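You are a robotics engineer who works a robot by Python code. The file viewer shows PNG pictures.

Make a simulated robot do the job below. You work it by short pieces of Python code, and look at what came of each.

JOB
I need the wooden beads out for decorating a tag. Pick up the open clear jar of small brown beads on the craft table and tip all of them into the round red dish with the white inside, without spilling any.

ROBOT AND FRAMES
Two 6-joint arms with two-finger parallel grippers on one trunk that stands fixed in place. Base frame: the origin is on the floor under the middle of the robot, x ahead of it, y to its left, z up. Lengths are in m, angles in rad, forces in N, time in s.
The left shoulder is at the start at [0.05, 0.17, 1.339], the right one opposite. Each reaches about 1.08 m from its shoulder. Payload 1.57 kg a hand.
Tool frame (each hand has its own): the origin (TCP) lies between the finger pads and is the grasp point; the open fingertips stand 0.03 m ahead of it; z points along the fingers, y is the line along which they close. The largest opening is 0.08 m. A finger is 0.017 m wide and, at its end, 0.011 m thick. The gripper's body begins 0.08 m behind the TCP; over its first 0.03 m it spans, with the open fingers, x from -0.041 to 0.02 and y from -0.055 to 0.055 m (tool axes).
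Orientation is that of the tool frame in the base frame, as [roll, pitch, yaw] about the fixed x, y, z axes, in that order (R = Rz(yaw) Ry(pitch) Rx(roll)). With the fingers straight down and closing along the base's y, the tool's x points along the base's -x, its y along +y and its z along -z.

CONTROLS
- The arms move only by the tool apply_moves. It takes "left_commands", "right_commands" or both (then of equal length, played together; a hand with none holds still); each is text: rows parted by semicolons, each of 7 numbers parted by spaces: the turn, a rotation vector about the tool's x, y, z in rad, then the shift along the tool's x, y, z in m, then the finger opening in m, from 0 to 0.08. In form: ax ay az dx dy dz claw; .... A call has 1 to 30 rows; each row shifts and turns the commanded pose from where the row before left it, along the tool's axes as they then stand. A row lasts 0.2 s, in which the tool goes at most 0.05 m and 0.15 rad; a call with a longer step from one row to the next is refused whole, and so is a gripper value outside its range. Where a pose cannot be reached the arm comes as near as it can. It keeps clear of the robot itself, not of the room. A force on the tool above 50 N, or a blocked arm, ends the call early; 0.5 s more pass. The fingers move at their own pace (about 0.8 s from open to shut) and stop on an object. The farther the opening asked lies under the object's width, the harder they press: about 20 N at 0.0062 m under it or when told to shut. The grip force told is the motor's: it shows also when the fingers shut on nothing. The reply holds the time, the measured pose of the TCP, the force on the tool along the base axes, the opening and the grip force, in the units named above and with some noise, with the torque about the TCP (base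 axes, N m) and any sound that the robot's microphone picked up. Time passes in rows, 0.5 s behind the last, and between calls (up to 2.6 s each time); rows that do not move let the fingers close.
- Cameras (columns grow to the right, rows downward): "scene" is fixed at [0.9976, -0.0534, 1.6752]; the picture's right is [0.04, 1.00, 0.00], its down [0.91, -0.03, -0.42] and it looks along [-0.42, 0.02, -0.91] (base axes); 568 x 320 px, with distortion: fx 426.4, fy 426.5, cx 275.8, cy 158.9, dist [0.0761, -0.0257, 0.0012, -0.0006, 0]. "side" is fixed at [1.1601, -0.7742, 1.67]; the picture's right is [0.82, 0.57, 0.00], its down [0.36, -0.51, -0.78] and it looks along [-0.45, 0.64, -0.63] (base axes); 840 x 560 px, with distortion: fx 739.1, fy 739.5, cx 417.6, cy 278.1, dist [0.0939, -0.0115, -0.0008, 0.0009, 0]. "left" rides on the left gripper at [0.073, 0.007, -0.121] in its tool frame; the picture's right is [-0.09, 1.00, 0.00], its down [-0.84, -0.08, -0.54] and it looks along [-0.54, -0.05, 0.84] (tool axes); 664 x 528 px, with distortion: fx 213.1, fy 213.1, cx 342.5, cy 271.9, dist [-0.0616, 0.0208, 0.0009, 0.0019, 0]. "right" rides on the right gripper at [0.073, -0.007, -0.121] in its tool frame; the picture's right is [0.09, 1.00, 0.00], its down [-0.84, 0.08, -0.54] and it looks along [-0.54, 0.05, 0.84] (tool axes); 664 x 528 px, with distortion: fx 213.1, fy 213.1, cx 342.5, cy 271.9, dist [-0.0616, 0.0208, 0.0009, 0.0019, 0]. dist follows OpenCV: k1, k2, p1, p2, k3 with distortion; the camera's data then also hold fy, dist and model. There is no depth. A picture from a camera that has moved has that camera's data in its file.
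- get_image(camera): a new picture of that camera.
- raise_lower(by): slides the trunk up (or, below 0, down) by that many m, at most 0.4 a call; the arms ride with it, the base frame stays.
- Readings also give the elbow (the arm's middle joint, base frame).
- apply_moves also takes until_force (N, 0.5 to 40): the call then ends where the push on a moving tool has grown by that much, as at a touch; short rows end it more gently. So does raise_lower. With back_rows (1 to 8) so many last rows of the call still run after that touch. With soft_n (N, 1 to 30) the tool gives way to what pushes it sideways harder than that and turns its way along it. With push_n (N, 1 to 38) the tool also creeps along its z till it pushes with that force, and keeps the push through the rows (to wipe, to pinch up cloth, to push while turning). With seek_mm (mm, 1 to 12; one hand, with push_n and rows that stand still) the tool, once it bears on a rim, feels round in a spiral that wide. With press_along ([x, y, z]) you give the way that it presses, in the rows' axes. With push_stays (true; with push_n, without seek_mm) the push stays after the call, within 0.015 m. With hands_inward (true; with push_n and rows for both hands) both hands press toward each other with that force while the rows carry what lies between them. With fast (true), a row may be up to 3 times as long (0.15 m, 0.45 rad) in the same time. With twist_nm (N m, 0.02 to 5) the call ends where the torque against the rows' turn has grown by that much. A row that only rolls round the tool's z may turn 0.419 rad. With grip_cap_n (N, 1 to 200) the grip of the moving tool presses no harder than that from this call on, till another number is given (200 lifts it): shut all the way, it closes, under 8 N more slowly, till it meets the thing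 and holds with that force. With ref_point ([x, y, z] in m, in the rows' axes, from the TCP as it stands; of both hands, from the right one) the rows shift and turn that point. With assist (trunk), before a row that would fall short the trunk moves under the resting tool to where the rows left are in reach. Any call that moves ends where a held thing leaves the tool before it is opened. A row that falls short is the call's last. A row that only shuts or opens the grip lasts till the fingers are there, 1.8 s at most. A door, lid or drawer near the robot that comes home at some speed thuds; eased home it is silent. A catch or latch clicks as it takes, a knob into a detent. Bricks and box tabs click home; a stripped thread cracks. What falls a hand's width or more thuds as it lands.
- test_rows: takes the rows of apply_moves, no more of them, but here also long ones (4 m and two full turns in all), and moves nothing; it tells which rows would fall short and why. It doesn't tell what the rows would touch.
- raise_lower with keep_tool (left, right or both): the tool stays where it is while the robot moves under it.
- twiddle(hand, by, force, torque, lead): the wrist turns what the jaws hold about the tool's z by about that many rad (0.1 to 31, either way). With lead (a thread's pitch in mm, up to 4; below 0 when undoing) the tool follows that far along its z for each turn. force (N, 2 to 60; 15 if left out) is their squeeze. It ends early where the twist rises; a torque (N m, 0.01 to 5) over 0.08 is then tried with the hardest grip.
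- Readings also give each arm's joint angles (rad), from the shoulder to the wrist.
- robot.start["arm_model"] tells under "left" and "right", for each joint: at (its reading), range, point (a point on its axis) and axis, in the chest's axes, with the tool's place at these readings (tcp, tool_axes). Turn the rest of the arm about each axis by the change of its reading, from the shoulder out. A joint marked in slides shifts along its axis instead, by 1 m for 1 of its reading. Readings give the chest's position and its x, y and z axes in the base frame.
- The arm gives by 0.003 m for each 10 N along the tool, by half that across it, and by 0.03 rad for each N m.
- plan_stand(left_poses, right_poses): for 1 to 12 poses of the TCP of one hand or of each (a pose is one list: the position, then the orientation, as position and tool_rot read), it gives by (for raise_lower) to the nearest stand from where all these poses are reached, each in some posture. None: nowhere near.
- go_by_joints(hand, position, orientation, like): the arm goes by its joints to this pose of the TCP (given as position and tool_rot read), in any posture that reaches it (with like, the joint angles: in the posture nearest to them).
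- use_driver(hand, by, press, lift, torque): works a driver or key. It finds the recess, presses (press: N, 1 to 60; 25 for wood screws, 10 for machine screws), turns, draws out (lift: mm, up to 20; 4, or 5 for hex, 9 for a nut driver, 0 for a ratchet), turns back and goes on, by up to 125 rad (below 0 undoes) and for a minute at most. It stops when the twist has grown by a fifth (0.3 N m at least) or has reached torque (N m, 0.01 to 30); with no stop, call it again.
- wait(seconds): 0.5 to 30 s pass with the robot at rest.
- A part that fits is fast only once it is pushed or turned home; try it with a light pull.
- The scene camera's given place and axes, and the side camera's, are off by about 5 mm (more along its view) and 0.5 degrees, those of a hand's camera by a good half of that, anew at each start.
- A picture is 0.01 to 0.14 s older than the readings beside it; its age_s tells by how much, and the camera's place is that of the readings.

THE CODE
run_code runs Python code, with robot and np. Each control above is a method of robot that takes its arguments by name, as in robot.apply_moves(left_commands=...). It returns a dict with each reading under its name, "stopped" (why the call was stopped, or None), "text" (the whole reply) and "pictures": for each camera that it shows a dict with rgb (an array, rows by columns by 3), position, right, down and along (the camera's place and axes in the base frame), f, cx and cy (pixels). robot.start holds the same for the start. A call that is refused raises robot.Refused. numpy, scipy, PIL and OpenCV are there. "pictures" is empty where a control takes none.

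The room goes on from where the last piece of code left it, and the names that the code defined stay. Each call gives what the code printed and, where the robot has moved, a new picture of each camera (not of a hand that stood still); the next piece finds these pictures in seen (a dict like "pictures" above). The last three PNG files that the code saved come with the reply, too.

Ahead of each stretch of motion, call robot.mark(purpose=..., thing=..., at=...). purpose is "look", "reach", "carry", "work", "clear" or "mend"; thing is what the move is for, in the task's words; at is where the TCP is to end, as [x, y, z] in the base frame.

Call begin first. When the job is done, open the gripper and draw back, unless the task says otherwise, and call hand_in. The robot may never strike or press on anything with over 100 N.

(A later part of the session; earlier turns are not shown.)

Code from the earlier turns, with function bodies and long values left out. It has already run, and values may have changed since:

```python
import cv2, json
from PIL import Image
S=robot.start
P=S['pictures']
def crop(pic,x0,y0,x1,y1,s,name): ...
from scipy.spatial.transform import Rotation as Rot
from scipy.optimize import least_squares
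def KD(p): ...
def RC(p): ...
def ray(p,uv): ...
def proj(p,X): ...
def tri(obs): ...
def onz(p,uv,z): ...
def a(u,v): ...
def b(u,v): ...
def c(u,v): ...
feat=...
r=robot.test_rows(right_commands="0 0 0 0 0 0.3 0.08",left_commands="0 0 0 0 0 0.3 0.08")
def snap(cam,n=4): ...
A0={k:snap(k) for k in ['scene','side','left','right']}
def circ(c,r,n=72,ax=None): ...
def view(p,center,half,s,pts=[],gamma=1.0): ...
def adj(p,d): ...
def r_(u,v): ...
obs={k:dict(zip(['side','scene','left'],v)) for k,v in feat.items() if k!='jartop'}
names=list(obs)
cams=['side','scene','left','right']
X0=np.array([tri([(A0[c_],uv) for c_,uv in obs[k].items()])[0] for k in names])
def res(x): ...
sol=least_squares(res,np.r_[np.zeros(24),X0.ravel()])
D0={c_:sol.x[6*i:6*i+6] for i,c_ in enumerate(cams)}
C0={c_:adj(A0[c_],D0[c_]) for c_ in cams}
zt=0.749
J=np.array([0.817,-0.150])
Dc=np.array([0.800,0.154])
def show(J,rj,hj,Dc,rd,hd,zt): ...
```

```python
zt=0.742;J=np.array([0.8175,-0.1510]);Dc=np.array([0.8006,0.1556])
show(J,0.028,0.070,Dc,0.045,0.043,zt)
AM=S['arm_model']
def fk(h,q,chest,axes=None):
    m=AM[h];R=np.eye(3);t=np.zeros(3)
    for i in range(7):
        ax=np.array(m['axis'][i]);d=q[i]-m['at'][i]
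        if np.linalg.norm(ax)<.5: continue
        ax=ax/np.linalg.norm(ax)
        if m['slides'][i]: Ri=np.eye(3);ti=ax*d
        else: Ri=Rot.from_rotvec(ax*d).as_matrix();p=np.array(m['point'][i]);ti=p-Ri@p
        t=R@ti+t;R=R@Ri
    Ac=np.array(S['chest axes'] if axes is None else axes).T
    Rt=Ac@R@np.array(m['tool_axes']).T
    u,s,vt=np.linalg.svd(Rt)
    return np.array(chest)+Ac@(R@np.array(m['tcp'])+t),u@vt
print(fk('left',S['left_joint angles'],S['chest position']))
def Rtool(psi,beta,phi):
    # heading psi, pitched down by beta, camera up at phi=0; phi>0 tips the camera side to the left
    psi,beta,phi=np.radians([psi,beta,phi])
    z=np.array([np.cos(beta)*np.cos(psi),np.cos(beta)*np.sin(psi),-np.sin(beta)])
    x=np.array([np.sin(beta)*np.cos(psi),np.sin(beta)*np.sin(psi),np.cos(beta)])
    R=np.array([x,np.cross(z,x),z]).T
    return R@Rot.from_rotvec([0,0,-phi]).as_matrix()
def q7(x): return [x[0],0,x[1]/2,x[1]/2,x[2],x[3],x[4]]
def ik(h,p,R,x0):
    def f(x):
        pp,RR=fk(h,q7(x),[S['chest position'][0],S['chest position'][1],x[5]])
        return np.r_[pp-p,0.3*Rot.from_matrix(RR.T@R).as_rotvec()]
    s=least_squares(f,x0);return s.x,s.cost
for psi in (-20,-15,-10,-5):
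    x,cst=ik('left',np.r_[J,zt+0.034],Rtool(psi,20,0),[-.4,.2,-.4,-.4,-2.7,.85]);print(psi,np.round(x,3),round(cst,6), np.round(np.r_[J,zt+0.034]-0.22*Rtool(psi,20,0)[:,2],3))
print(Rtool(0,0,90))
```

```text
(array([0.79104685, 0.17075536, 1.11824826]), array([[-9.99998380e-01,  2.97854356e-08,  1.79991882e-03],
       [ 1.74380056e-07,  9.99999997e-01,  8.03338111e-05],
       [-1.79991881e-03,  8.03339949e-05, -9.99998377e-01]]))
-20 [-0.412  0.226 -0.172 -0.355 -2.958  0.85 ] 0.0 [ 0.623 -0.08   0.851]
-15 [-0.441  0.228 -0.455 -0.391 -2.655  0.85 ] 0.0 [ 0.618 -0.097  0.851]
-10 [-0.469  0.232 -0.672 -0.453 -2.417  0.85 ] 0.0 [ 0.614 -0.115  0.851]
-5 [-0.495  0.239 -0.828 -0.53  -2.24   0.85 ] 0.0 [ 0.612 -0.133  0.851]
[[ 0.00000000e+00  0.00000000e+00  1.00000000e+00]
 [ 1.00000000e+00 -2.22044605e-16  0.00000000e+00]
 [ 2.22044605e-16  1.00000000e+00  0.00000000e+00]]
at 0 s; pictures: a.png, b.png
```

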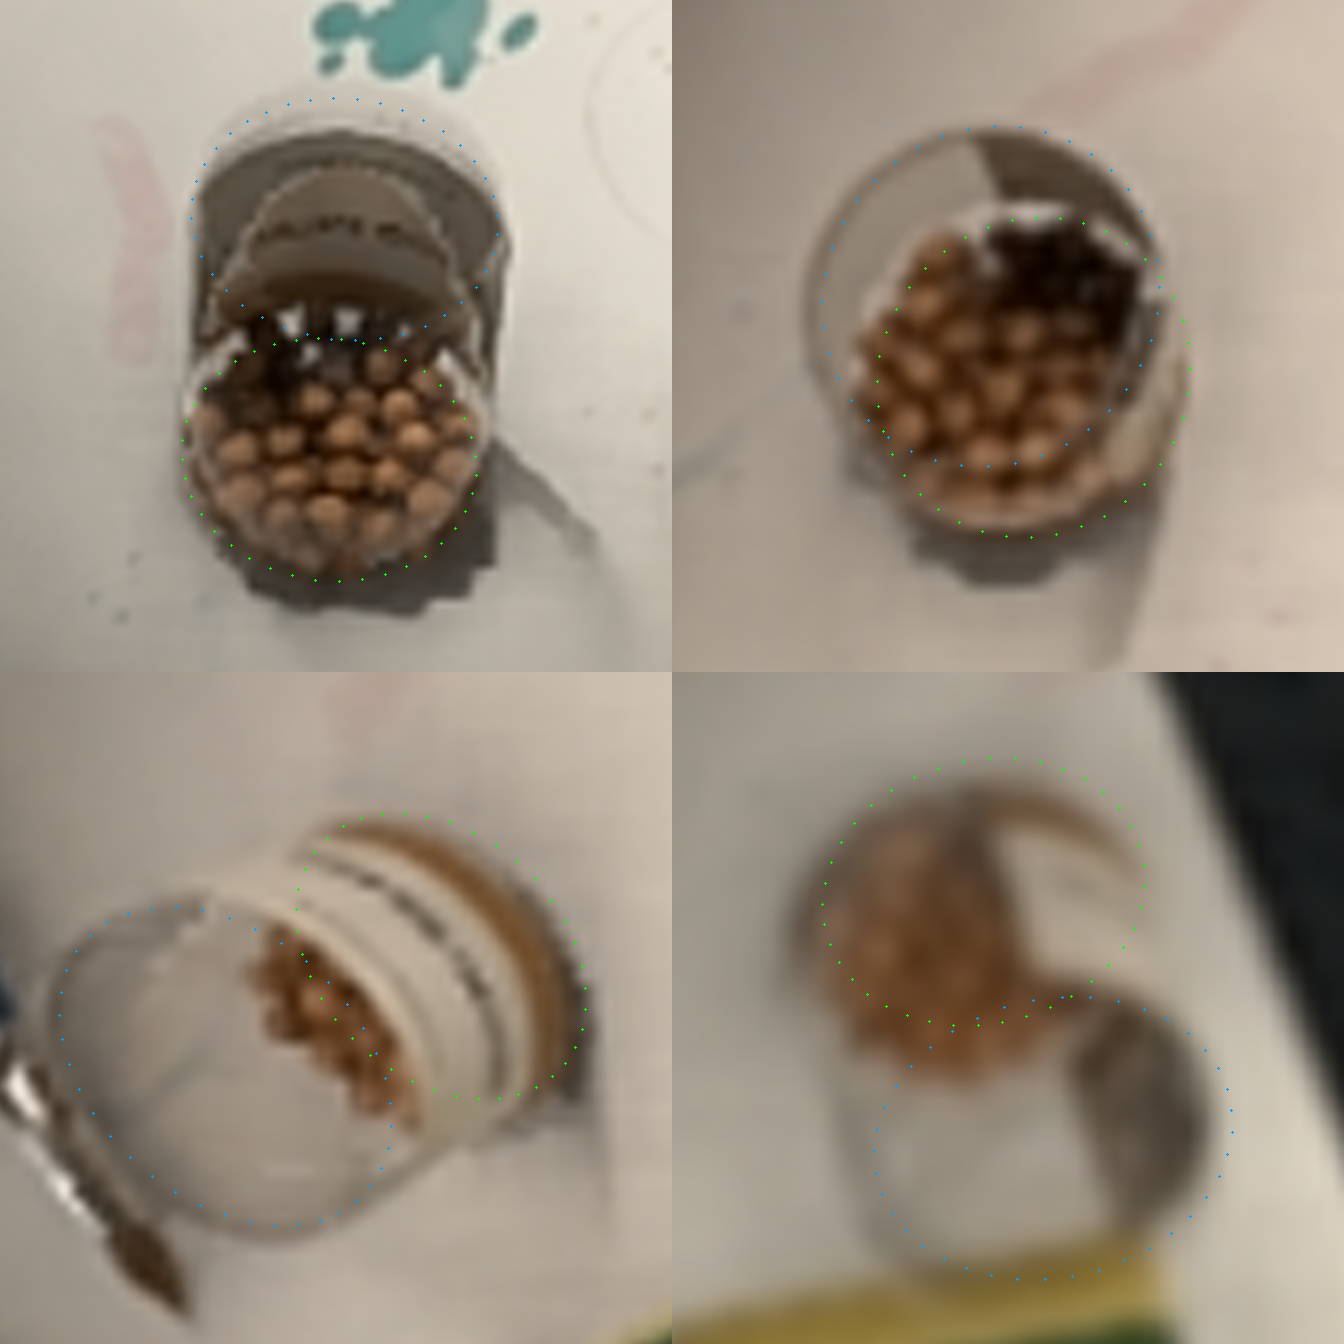

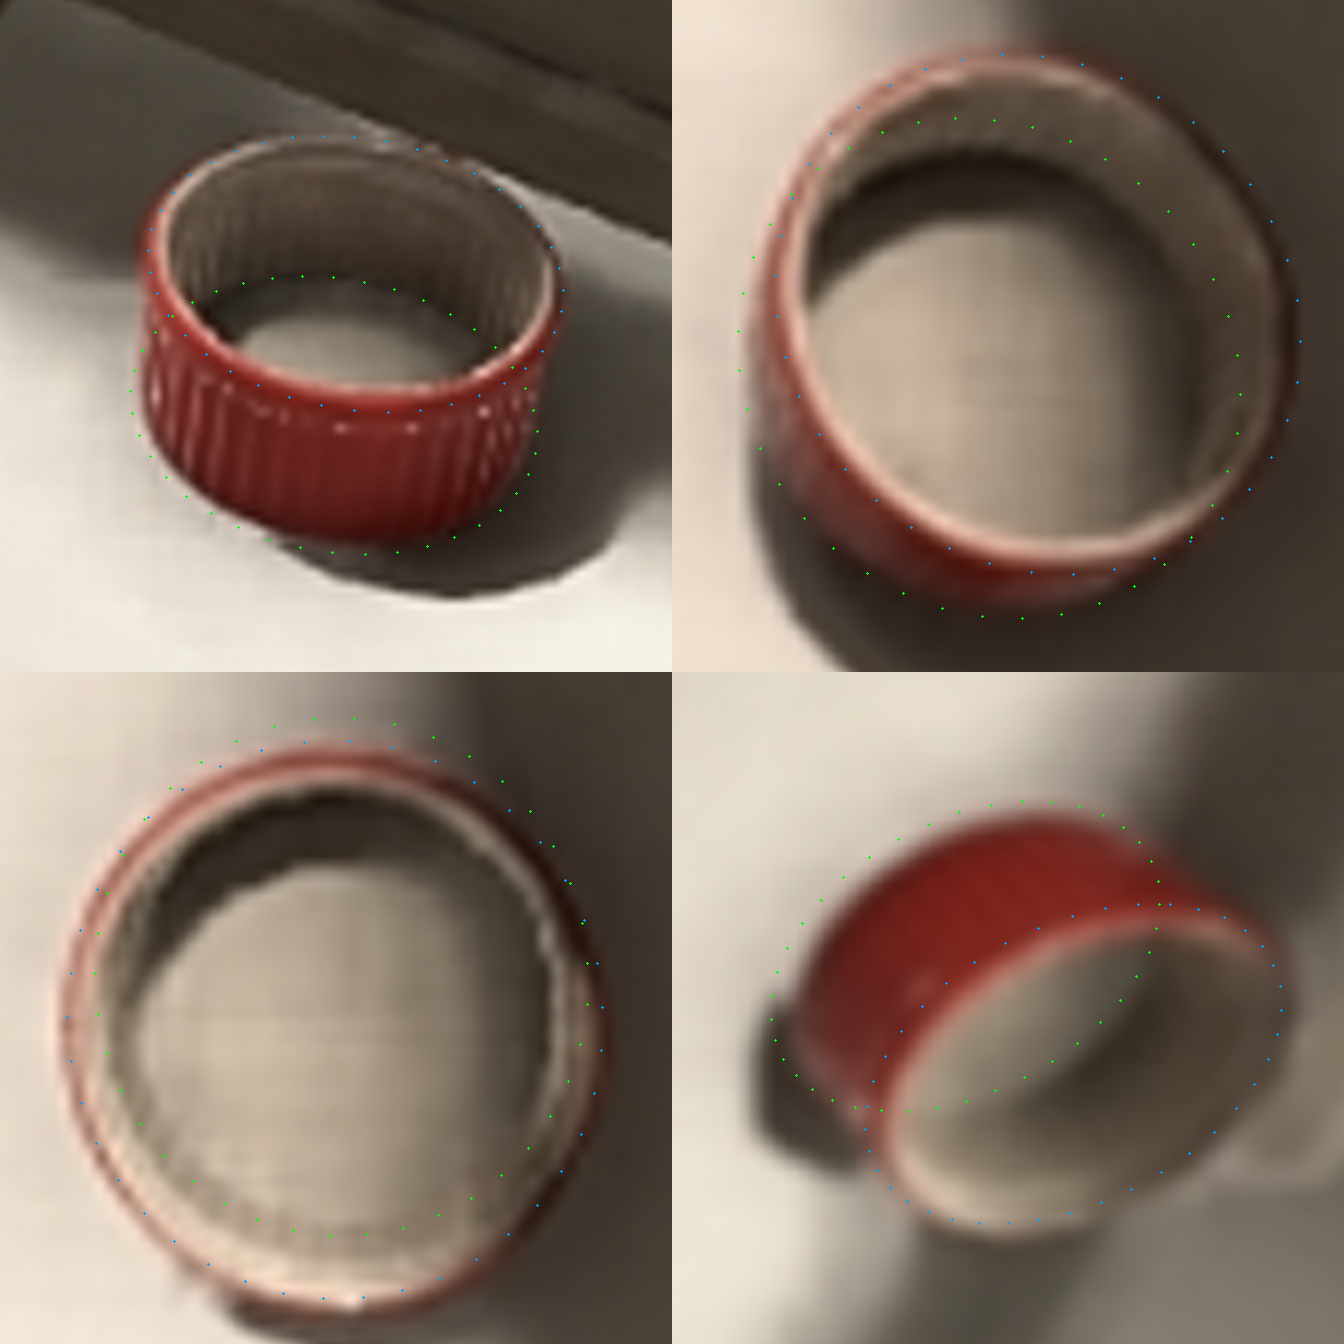

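```python
J=np.array([0.818,-0.153])
def pose(r,h='left'): return np.array(r[h+'_position'],float),Rot.from_euler('xyz',r[h+'_tool_rot']).as_matrix()
def mkrows(poses,claw):
    out=[];mx=[0,0]
    for i in range(1,len(poses)):
        (p0,R0),(p1,R1)=poses[i-1],poses[i]
        w=Rot.from_matrix(R0.T@R1).as_rotvec();d=R0.T@(p1-p0)
        mx=[max(mx[0],np.linalg.norm(w)),max(mx[1],np.linalg.norm(d))]
        cl=claw if np.isscalar(claw) else claw[i-1]
        out.append(' '.join('%.5f'%v for v in [*w,*d,cl]))
    return '; '.join(out),mx
def ease(n,ramp=0.2):
    t=(np.arange(n)+.5)/n;v=np.minimum(1,np.minimum(t,1-t)/ramp);return np.r_[0,np.cumsum(v)/v.sum()]
q=S['left_joint angles'];x0=np.array([q[0],q[2]+q[3],q[4],q[5],q[6]])
off=np.array(S['left_position'])-fk('left',q,S['chest position'])[0]
Rg=Rtool(-15,20,0)
xg,_=ik('left',np.r_[J,zt+0.034]-off*[1,1,0],Rg,[-.4,.2,-.4,-.4,-2.7,.85])
path=[fk('left',q7(x0+(xg[:5]-x0)*s),S['chest position']) for s in ease(28,0.14)]
rows1,mx=mkrows(path,0.08);print(mx,xg)
for p,R in path[::4]: print(np.round(p,3),np.round(p+R@[0.073,0,-0.121],3))
print(robot.test_rows(left_commands=rows1)['text'])
print(robot.plan_stand(left_poses=[list(np.r_[J,zt+0.034])+list(Rot.from_matrix(Rg).as_euler('xyz'))])['text'])
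```

```text
[np.float64(0.14652499686002457), np.float64(0.019586726691517477)] [-0.44380434  0.22540237 -0.46125325 -0.39190793 -2.648024    0.85039862]
[0.791 0.171 1.118] [0.718 0.171 1.239]
[0.803 0.151 1.12 ] [0.72  0.166 1.233]
[0.824 0.109 1.129] [0.738 0.152 1.233]
[0.84  0.061 1.148] [0.764 0.122 1.25 ]
[0.848 0.006 1.174] [0.783 0.071 1.283]
[ 0.844 -0.054  1.207] [ 0.783 -0.002  1.323]
[ 0.828 -0.118  1.244] [ 0.754 -0.086  1.36 ]
[ 0.814 -0.151  1.263] [ 0.728 -0.128  1.373]
every row is in reach
by: None
at 0 s; pictures: scene, side
```

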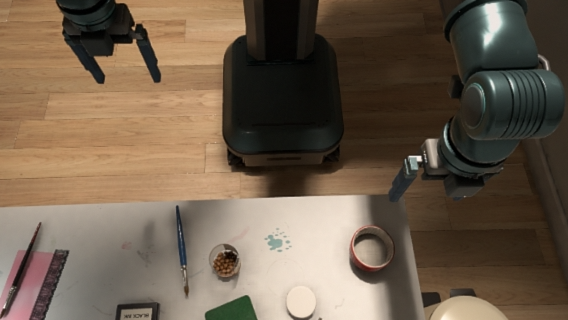

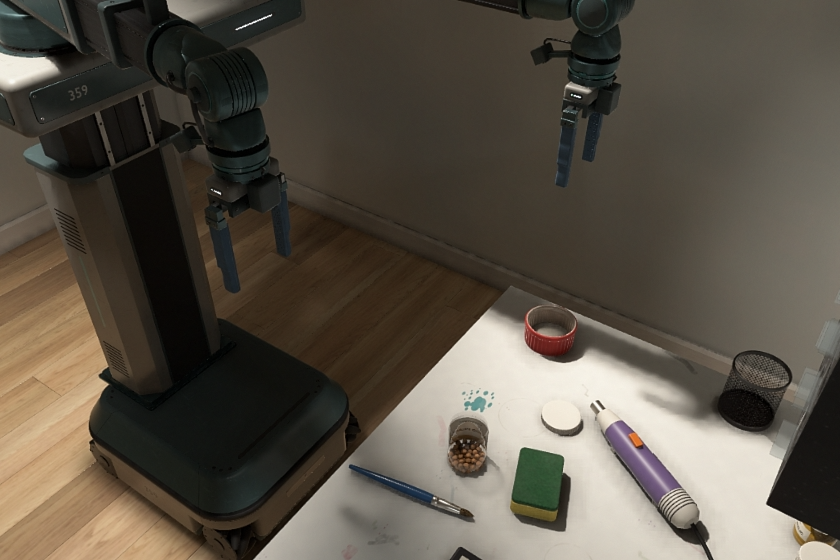

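```python
eul=list(Rot.from_matrix(Rg).as_euler('xyz'))
for dz in (0,-0.3,-0.4,-0.45,-0.5):
    print(dz,robot.plan_stand(left_poses=[list(np.r_[J,1.262+dz])+eul])['text'])
pp=path[::2]
x=xg.copy();zz=path[-1][0][2]
for s in np.linspace(0,1,13)[1:]:
    xy=path[-1][0][:2]+(np.array([0.815,0.103])-path[-1][0][:2])*min(1,2*s)
    R=Rtool(-15+10*min(1,2*s),20,150*s);pp=pp+[(np.r_[xy,zz],R)]
    x,_=ik('left',np.r_[xy,zz],R,x);print(np.round(x,2),round(np.degrees(np.arccos((R@Rg.T)[2,2]))))
print(robot.test_rows(left_commands=mkrows(pp,0.08)[0])['text'])
```

```text
0 by: 0.0
-0.3 by: -0.3
-0.4 by: -0.4
-0.45 by: None
-0.5 by: -0.5
[-0.39  0.21 -0.41 -0.38 -2.49  1.34] 12
[-0.33  0.2  -0.34 -0.37 -2.34  1.34] 23
[-0.28  0.18 -0.27 -0.36 -2.2   1.34] 35
[-0.22  0.17 -0.19 -0.36 -2.07  1.34] 47
[-0.15  0.17 -0.1  -0.35 -1.95  1.34] 58
[-0.09  0.16 -0.   -0.35 -1.83  1.34] 70
[-0.09  0.16 -0.   -0.35 -1.61  1.34] 81
[-0.09  0.16 -0.   -0.35 -1.39  1.34] 92
[-0.09  0.16 -0.   -0.35 -1.17  1.34] 103
[-0.09  0.16 -0.   -0.35 -0.96  1.34] 113
[-0.09  0.16 -0.   -0.35 -0.74  1.34] 122
[-0.09  0.16 -0.   -0.35 -0.52  1.34] 130
every row is in reach
at 0 s; pictures: scene, side
```

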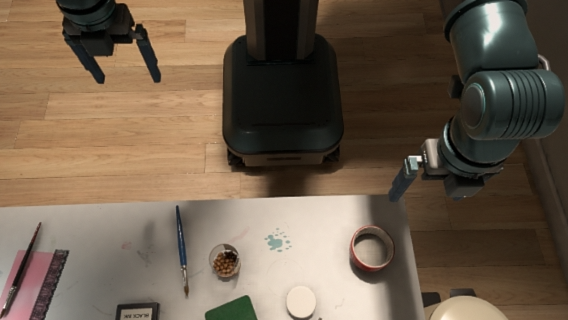

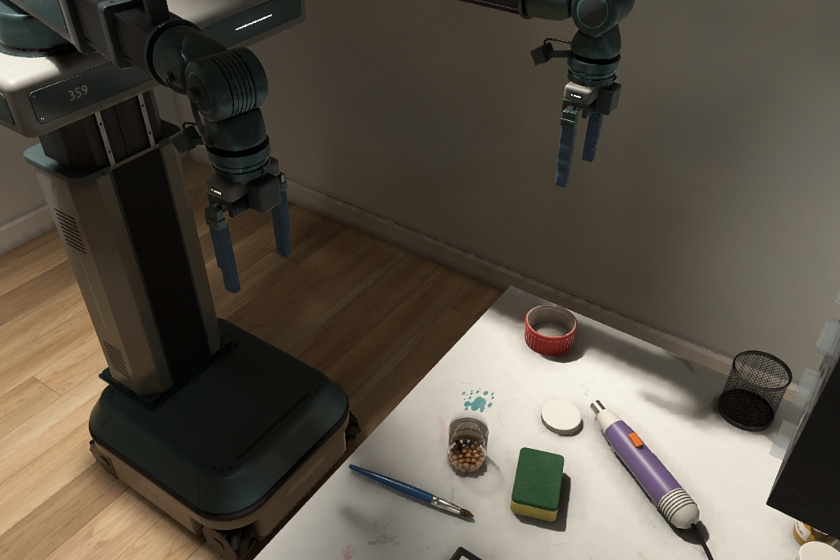

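```python
robot.mark(purpose="reach",thing="open clear jar of small brown beads",at=[0.818,-0.153,0.776])
r=robot.apply_moves(left_commands=rows1);print(r['text'])
if r['stopped'] is None and np.linalg.norm(np.array(r['left_position'])-[0.818,-0.153,1.262])<0.01:
    r=robot.raise_lower(by=-0.4);print(r['text'])
print(np.round(pose(r)[1],3),np.round(Rg,3))
```

```text
clock: 6.9
left_position: [0.8153, -0.1514, 1.2629]
left_tool_rot: [3.139, -1.221, -0.258]
left_ft_force: [1.1, -0.5, 0.1]
left_ft_torque: [0.01, 0.02, 0.01]
left_gripper_width: 0.08
left_gripper_force: 0.0
left_joint angles: [-0.443, 0.0, 0.105, 0.12, -0.466, -0.391, -2.642]
left_elbow: [0.5225, -0.0533, 1.3405]
right_position: [0.5727, -0.2837, 1.1173]
right_tool_rot: [-3.141, 0.0, -3.141]
right_ft_force: [0.1, -0.6, 0.0]
right_ft_torque: [0.0, -0.03, 0.0]
right_gripper_width: 0.08
right_gripper_force: 0.1
right_joint angles: [0.215, 0.0, 0.066, 0.066, 0.0, -1.569, -0.215]
right_elbow: [0.472, -0.2616, 1.3374]
left joints allow a turn about the tool's z of: [0.349, -5.585]
trunk travel left (down, up): [-0.844, 0.126]
chest position: [0.0022, -0.0017, 1.3376]
chest axes: [[1.0, 0.0, -0.0013], [0.0, 1.0, 0.0006], [0.0013, -0.0006, 1.0]]
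clock: 11.8
left_position: [0.8156, -0.1512, 0.8631]
left_tool_rot: [3.14, -1.223, -0.26]
left_ft_force: [-0.6, 0.5, -0.8]
left_ft_torque: [-0.03, -0.03, -0.01]
left_gripper_width: 0.08
left_gripper_force: 0.0
left_joint angles: [-0.445, 0.0, 0.105, 0.12, -0.468, -0.391, -2.641]
left_elbow: [0.5221, -0.0567, 0.9394]
right_position: [0.5718, -0.2832, 0.7181]
right_tool_rot: [-3.141, 0.0, -3.141]
right_ft_force: [0.6, 0.6, -0.5]
right_ft_torque: [0.0, 0.02, -0.01]
right_gripper_width: 0.08
right_gripper_force: 0.1
right_joint angles: [0.215, 0.0, 0.066, 0.066, 0.0, -1.569, -0.213]
right_elbow: [0.4771, -0.2612, 0.9401]
trunk travel left (down, up): [-0.444, 0.526]
chest position: [0.0011, -0.0006, 0.9386]
chest axes: [[1.0, 0.0, -0.0013], [0.0, 1.0, 0.0006], [0.0013, -0.0006, 1.0]]
[[ 0.329 -0.259  0.908]
 [-0.088 -0.966 -0.243]
 [ 0.94   0.001 -0.341]] [[ 0.33  -0.259  0.908]
 [-0.089 -0.966 -0.243]
 [ 0.94   0.    -0.342]]
at 12 s; pictures: scene, right, left, side
```

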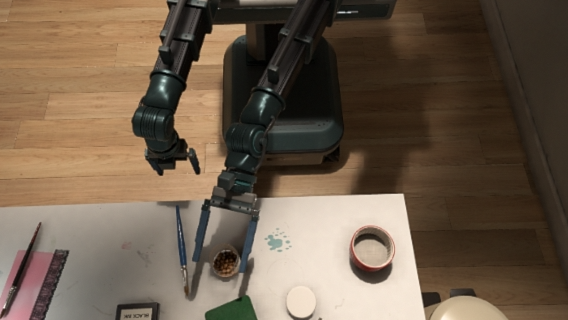

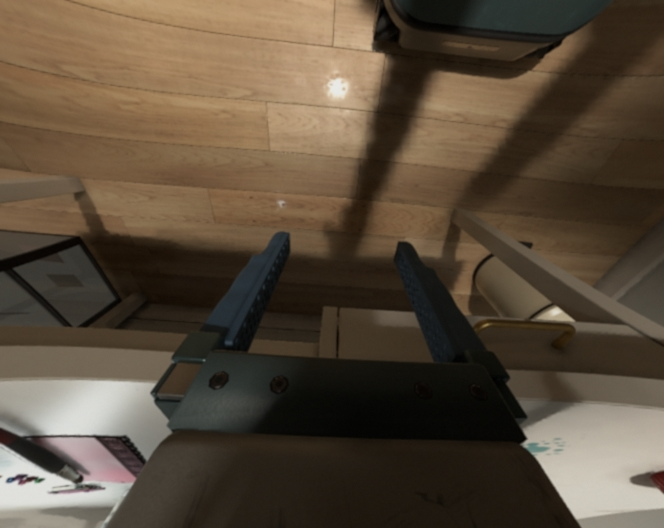

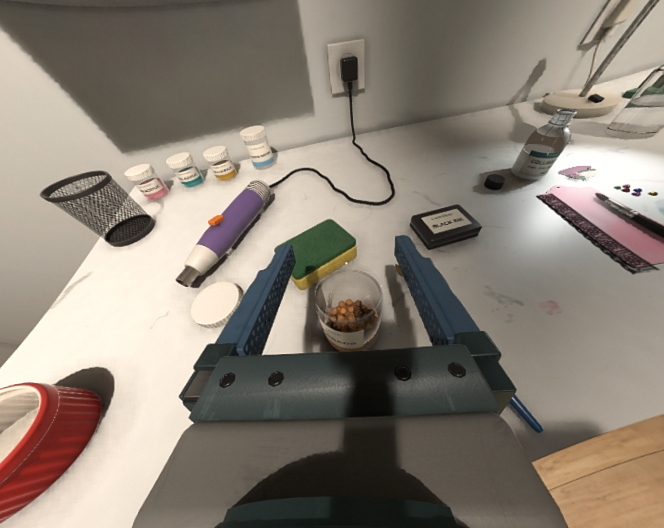

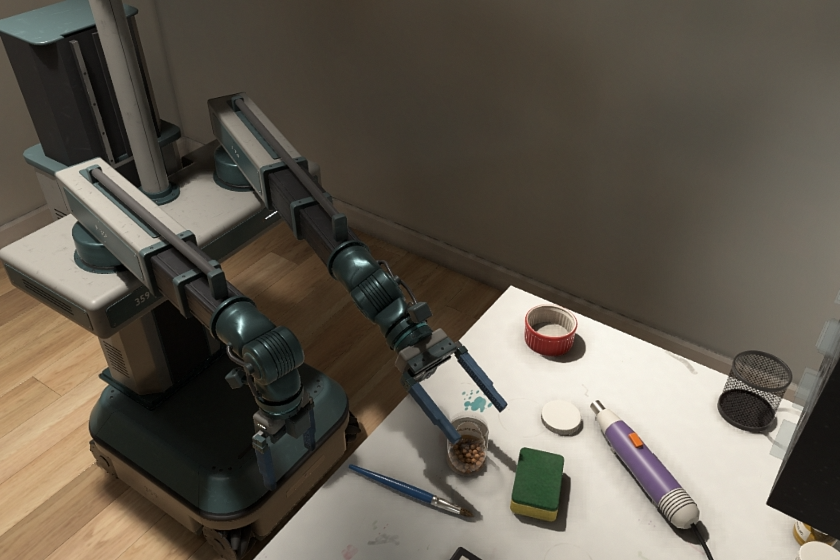

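```python
r1=r
A1={k:snap(k) for k in ['scene','side','left']}
p1,R1=pose(r1)
p0,R0=pose(S)
def adjhand(p,R,d=None):
    d=D0['left'] if d is None else d
    T=R@R0.T; return adj(p,np.r_[T@d[:3],T@d[3:]])
C1={'scene':adj(A1['scene'],D0['scene']),'side':adj(A1['side'],D0['side']),'left':adjhand(A1['left'],R1)}
def fing(p,R,w):
    pts=[]
    for s in (-1,1):
        for x in (-.0085,.0085):
            for y in (w/2,w/2+.011):
                for z in np.linspace(0.03,-0.02,11): pts.append([x,s*y,z])
    return p+np.array(pts)@R.T
pts=[circ([*J,zt],.028),circ([*J,zt+.072],.028),fing(p1,R1,0.08)]
im,o=view(C1['left'],(345,295),75,8,pts);Image.fromarray(im).save('a.png');print(o)
im,o=view(C1['side'],(470,420),60,8,pts);Image.fromarray(im).save('b.png');print(o)
im,o=view(C1['scene'],(222,265),45,10,pts);Image.fromarray(im).save('c.png');print(o)
print(tri([(C0['side'],feat['lid'][0]),(C0['scene'],feat['lid'][1]),(C0['left'],feat['lid'][2]),(C1['left'],(215,302.7))]))
```

```text
(270, 220, 8)
(410, 360, 8)
(177, 220, 10)
(array([9.01110785e-01, 4.84896177e-05, 7.55041346e-01]), [array([ 0.2, -0.5]), array([-0.2,  0.1]), array([-0.1,  0.7]), array([0.3, 1.7])])
at 12 s; pictures: a.png, b.png, c.png
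```

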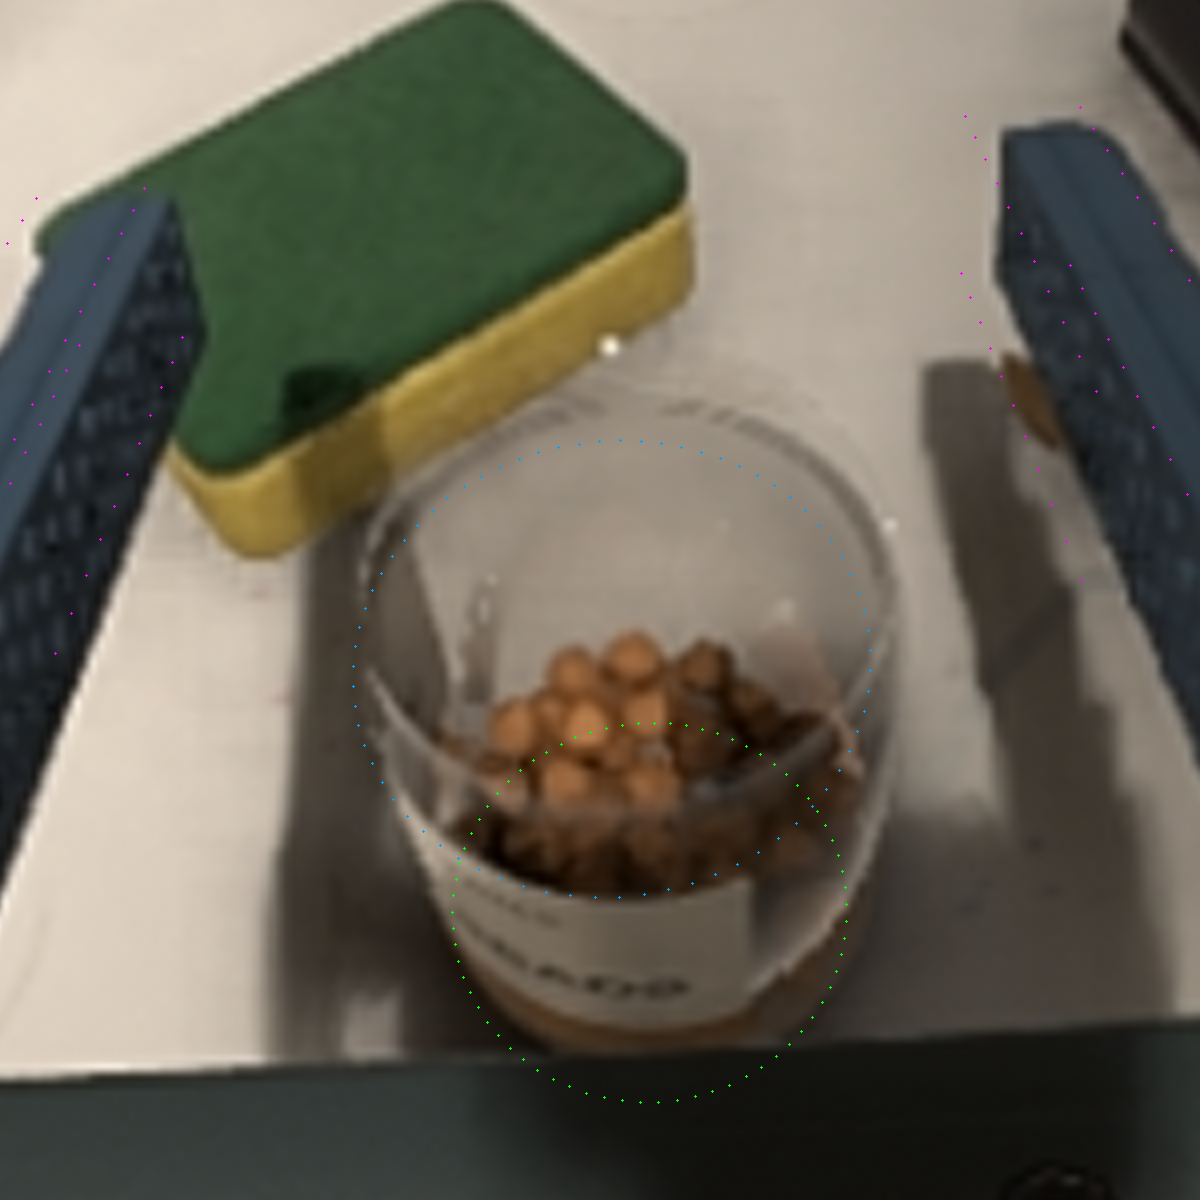

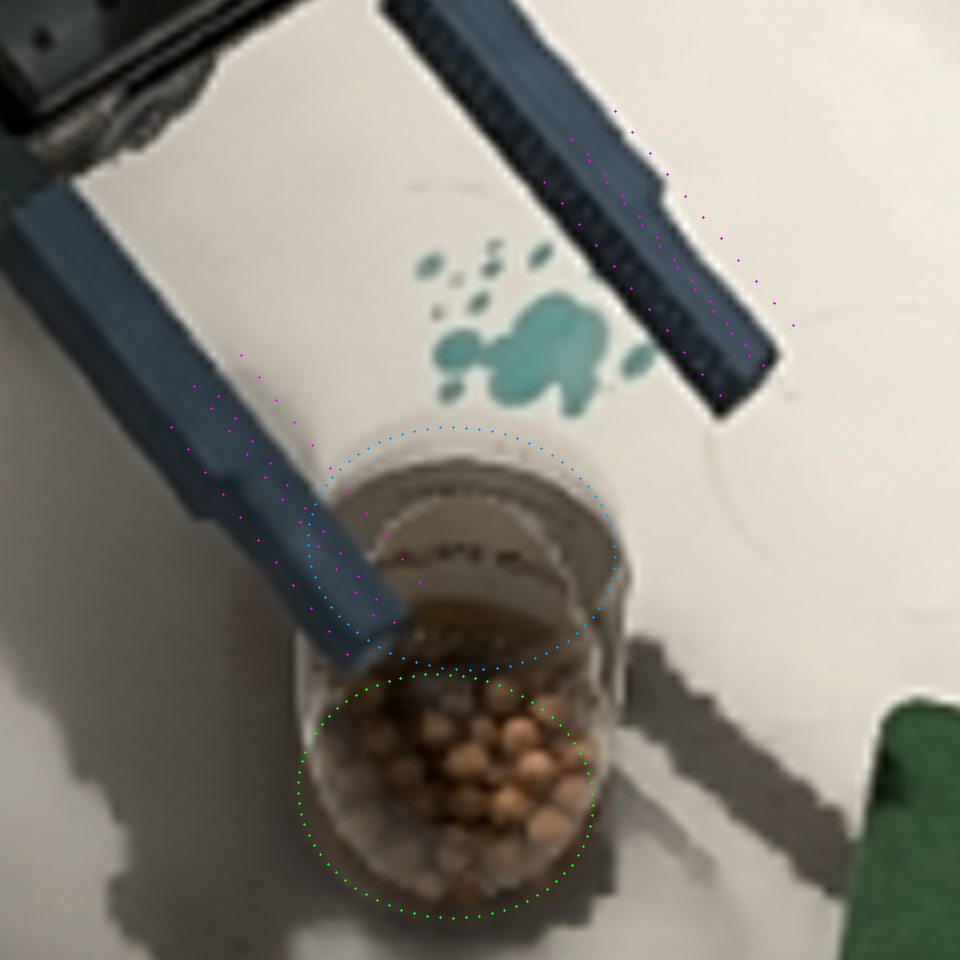

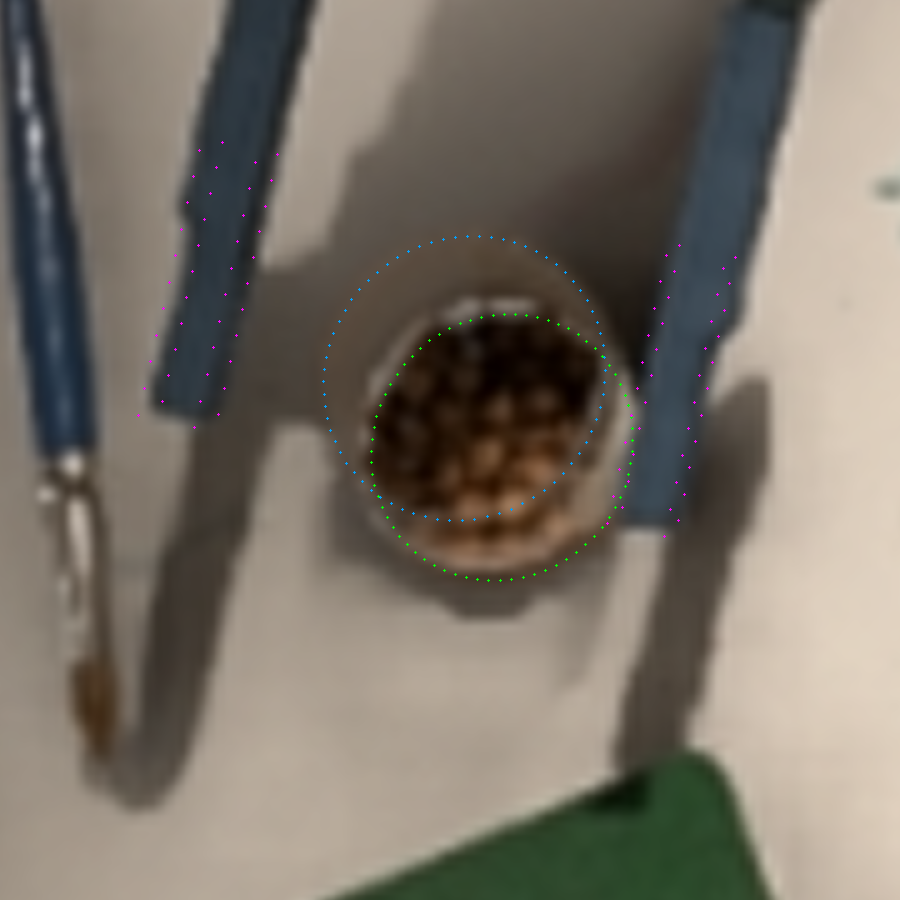

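```python
pr,Rr=pose(S,'right')
ims=[];O={}
for nm,cam,cen,pts in [('sl',C0['side'],(575,170),fing(p0,R0,.08)),('sr',C0['side'],(259,272),fing(pr,Rr,.08)),('cr',C0['scene'],(129,72),fing(pr,Rr,.08)),('cl',C0['scene'],(400,190),fing(p0,R0,.08))]:
    im,O[nm]=view(cam,cen,40,7,[pts]);ims.append(im)
Image.fromarray(np.vstack([np.hstack(ims[:2]),np.hstack(ims[2:])])).save('a.png');print(O)
im,o=view(C1['left'],(60,440),80,6,[circ([*Dc,zt],.042),circ([*Dc,zt+.043],.045)]);Image.fromarray(im).save('b.png');print(o)
ims=[]
for cam,cen in [(C1['left'],(215,303)),(C1['left'],(525,415)),(C0['side'],(365,470)),(C0['scene'],(180,215))]:
    im,o=view(cam,cen,35,8,[]);ims.append(im);print(o)
Image.fromarray(np.vstack([np.hstack(ims[:2]),np.hstack(ims[2:])])).save('c.png')
```

```text
{'sl': (535, 130, 7), 'sr': (219, 232, 7), 'cr': (89, 32, 7), 'cl': (360, 150, 7)}
(-20, 360, 6)
(180, 268, 8)
(490, 380, 8)
(330, 435, 8)
(145, 180, 8)
at 12 s; pictures: a.png, b.png, c.png
```

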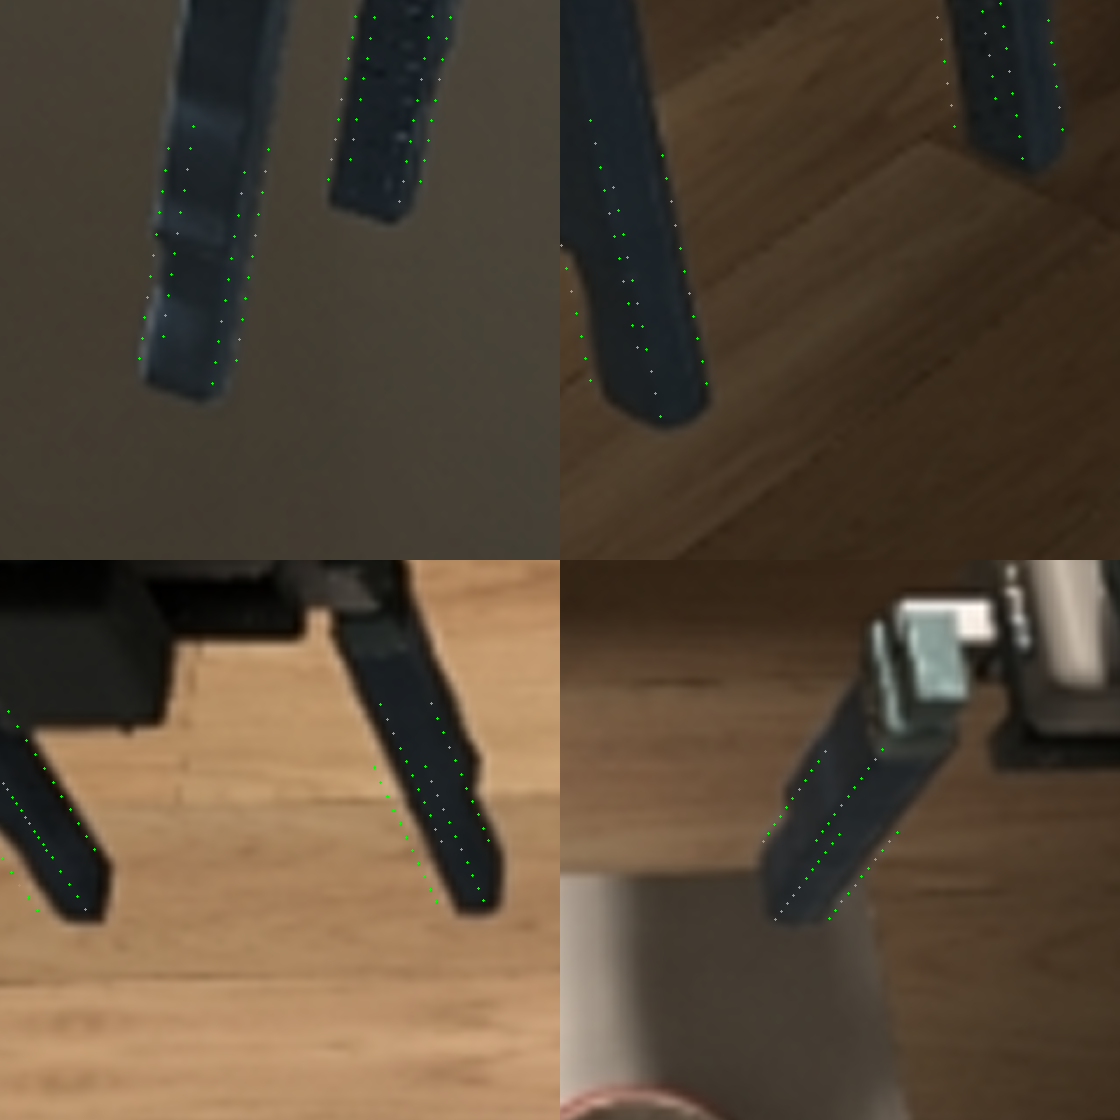

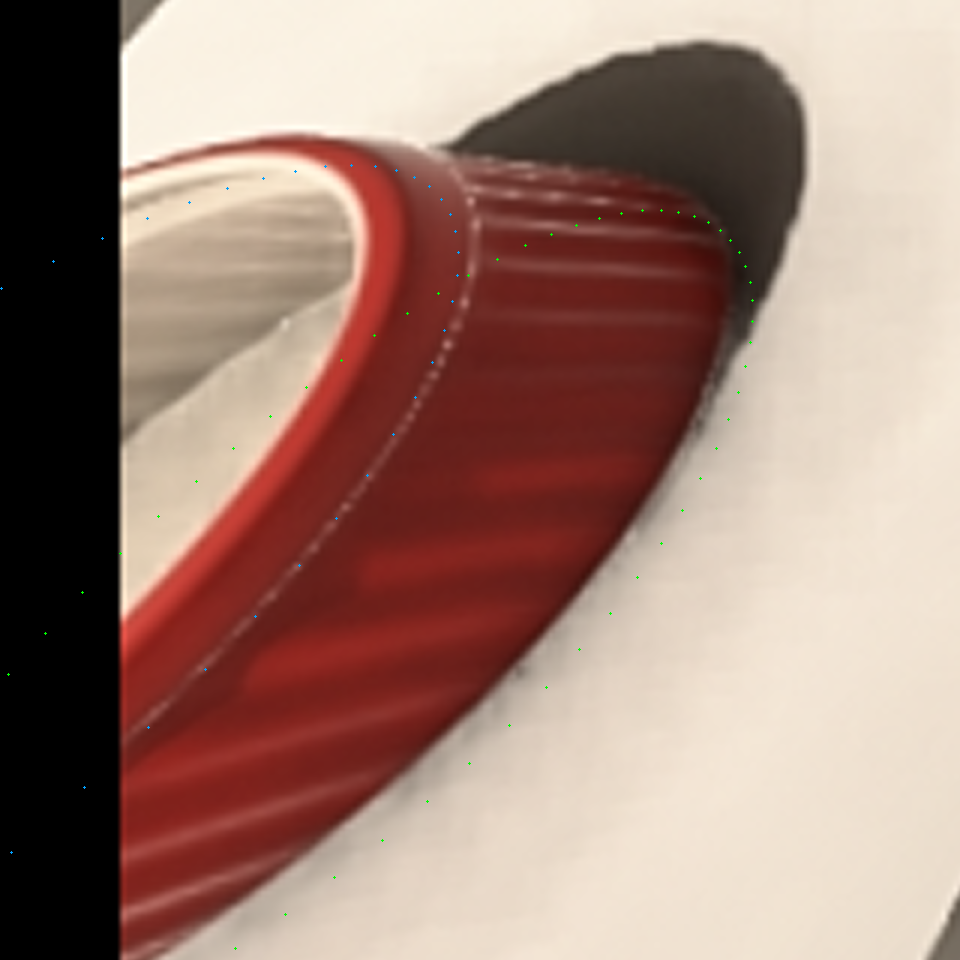

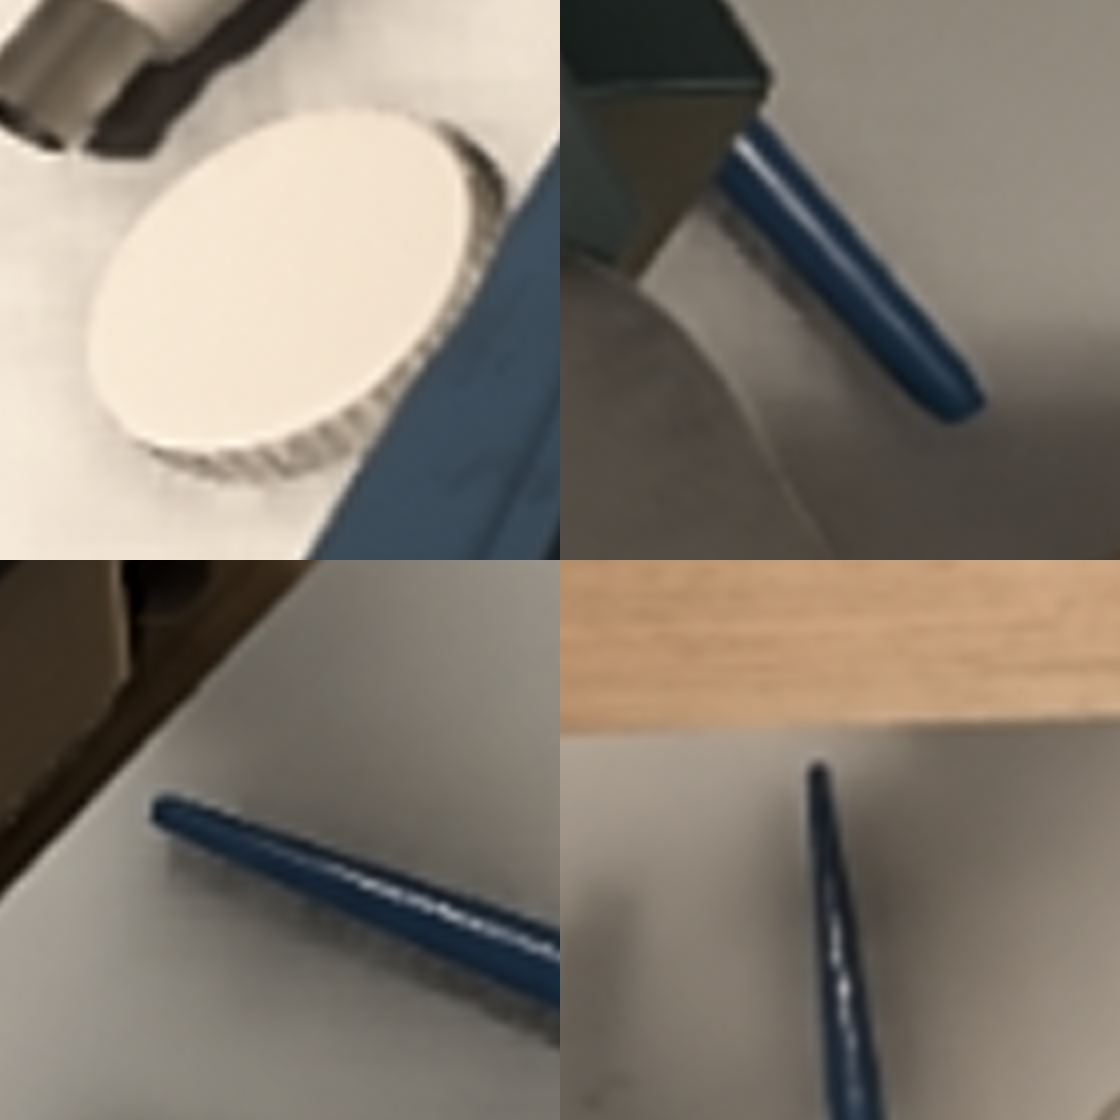

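```python
def cv(o,u,v,du=0,dv=0): return np.array([o[0]+(u-du+.5)/o[2]-.5,o[1]+(v-dv+.5)/o[2]-.5])
obs['lid']['left1']=cv((180,268,8),281,275)
obs['brushend']['left1']=cv((490,380,8),965,407,560)
obs['brushend']['side']=cv((330,435,8),156,808,0,560)
obs['brushend']['scene']=cv((145,180,8),818,763,560,560)
oL=(270,220,8);oS=(410,360,8);oC=(177,220,10)
known=[('left1',p1+R1@[.0085,-.04,.03],cv(oL,175,198)),('left1',p1+R1@[-.0085,-.04,.03],cv(oL,207,335)),
('left1',p1+R1@[.0085,.04,.03],cv(oL,1001,130)),('left1',p1+R1@[-.0085,.04,.03],cv(oL,996,278)),
('side',p1+R1@[0,-.045,.03],cv(oS,751,387)),('side',p1+R1@[0,.045,.03],cv(oS,383,645)),
('scene',p1+R1@[0,.045,.03],cv(oC,184,412)),('scene',p1+R1@[0,-.045,.03],cv(oC,646,523))]
# start fingertips: model position plus the offset seen in the zooms
for cam,p,R,sg,d in [('side',p0,R0,-1,(-2,20)),('side',p0,R0,1,(-5,22)),('side',pr,Rr,-1,(8,16)),('side',pr,Rr,1,(8,17)),('scene',pr,Rr,-1,(18,12)),('scene',pr,Rr,1,(16,12)),('scene',p0,R0,-1,(0,7))]:
    X=p+R@[0,sg*.0455,.03];known.append((cam,X,proj(C0[cam],X)[0]+np.array(d)/7))
jarpts={'left1':[cv(oL,*q) for q in [(610,345),(890,525),(363,580),(375,680),(440,765),(600,808),(760,780),(860,690),(790,395),(440,420)]],
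'scene':[cv((200,235,16),*q) for q in [(143,380),(390,137),(220,215),(560,215),(170,490)]],
'side':[cv((435,405,12),*q) for q in [(400,75),(220,150),(600,180),(645,300),(168,270)]],
'left':[c(*q) for q in [(73,305),(105,255),(100,368),(165,392)]]}
oD=(-20,360,6)
dishpts={'left1':[cv(oD,*q) for q in [(130,180),(270,150),(345,175),(367,240),(345,350),(260,480),(130,612)]]}
for cam,hh,du,dv,qs in [('side',42,0,0,[(157,272),(200,358),(380,393),(500,358),(560,270),(330,137)]),('scene',28,672,0,[(788,290),(850,460),(1060,563),(1288,340),(1000,62)]),('left',28,0,672,[(78,1020),(330,768),(340,1306),(585,1030)])]:
    o=view(C0[cam],[0.8006,0.1556,0.742+.0215],hh,336//hh)[1];dishpts[cam]=[cv(o,*q,du,dv) for q in qs]
names=[k for k in obs if k!='dishrim']
def camsof(x):
    C={c_:adj(A0[c_],x[6*i:6*i+6]) for i,c_ in enumerate(cams)}
    C['left1']=adjhand(A1['left'],R1,x[12:18]);return C
def res2(x):
    r=[];C=camsof(x)
    for i in range(4):
        d=x[6*i:6*i+6];f=1 if i<2 else .6
        r+=list(d[:3]/(0.004*f))+list(d[3:]/(0.006*f))
    for k,Xk in zip(names,x[32:].reshape(-1,3)):
        for c_,uv in obs[k].items(): r+=list((proj(C[c_],Xk)[0]-uv)/(1 if ('brush' in k or c_=='left1') else .4))
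    for c_,X,uv in known: r+=list((proj(C[c_],X)[0]-uv)/.8)
    for pts,g,sg in [(jarpts,x[24:28],.0015),(dishpts,x[28:32],.0012)]:
        for c_,qs in pts.items():
            for q in qs: r.append((np.linalg.norm(onz(C[c_],q,g[2])[:2]-g[:2])-g[3])/sg)
    return np.array(r)
X0=np.array([tri([(C0[c_],uv) for c_,uv in obs[k].items() if c_!='left1'])[0] for k in names])
s2=least_squares(res2,np.r_[sol.x[:24],.818,-.153,.815,.028,.8,.155,.787,.042,X0.ravel()],loss='soft_l1')
print(s2.cost,len(s2.fun));print(np.round(s2.x[:24].reshape(4,6),4));print('jar',s2.x[24:28],'dish',s2.x[28:32])
for k,X in zip(names,s2.x[32:].reshape(-1,3)): print(k,np.round(X,4))
D0={c_:s2.x[6*i:6*i+6] for i,c_ in enumerate(cams)}
CC=camsof(s2.x);J=s2.x[24:26];zj=s2.x[26];Dc=s2.x[28:30];zd=s2.x[30];zt=s2.x[32:].reshape(-1,3)[:4,2].mean()
pts=[circ([*J,zt],.028),circ([*J,zj],s2.x[27]),fing(p1,R1,0.08)]
im,o=view(CC['left1'],(345,295),75,8,pts);Image.fromarray(im).save('a.png')
ims=[view(CC[c_],[*J,zt+.035],hh,336//hh,pts[:2])[0] for c_,hh in zip(cams,[42,28,28,21])]
Image.fromarray(np.vstack([np.hstack(ims[:2]),np.hstack(ims[2:])])).save('b.png')
```

```text
30.051684545701622 154
[[ 0.0014 -0.0014 -0.0006  0.0033 -0.0023 -0.0002]
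 [ 0.0015  0.0003  0.0027 -0.0019 -0.0006  0.0038]
 [-0.003  -0.0016  0.0007 -0.005  -0.0002  0.0032]
 [ 0.0038 -0.0003  0.0011  0.0003 -0.0049 -0.0017]]
jar [ 0.82050452 -0.15330109  0.82646377  0.02795357] dish [0.80077431 0.15142357 0.79770382 0.04234392]
s1 [ 0.7457 -0.0437  0.7511]
s2 [ 0.794  -0.0404  0.7513]
s3 [ 0.7751 -0.0221  0.7511]
s4 [ 0.7669 -0.0696  0.7506]
lid [ 9.002e-01 -6.000e-04  7.611e-01]
brushend [ 0.6869 -0.268   0.7571]
brushtip [ 0.882  -0.2341  0.7563]
at 12 s; pictures: a.png, b.png
```

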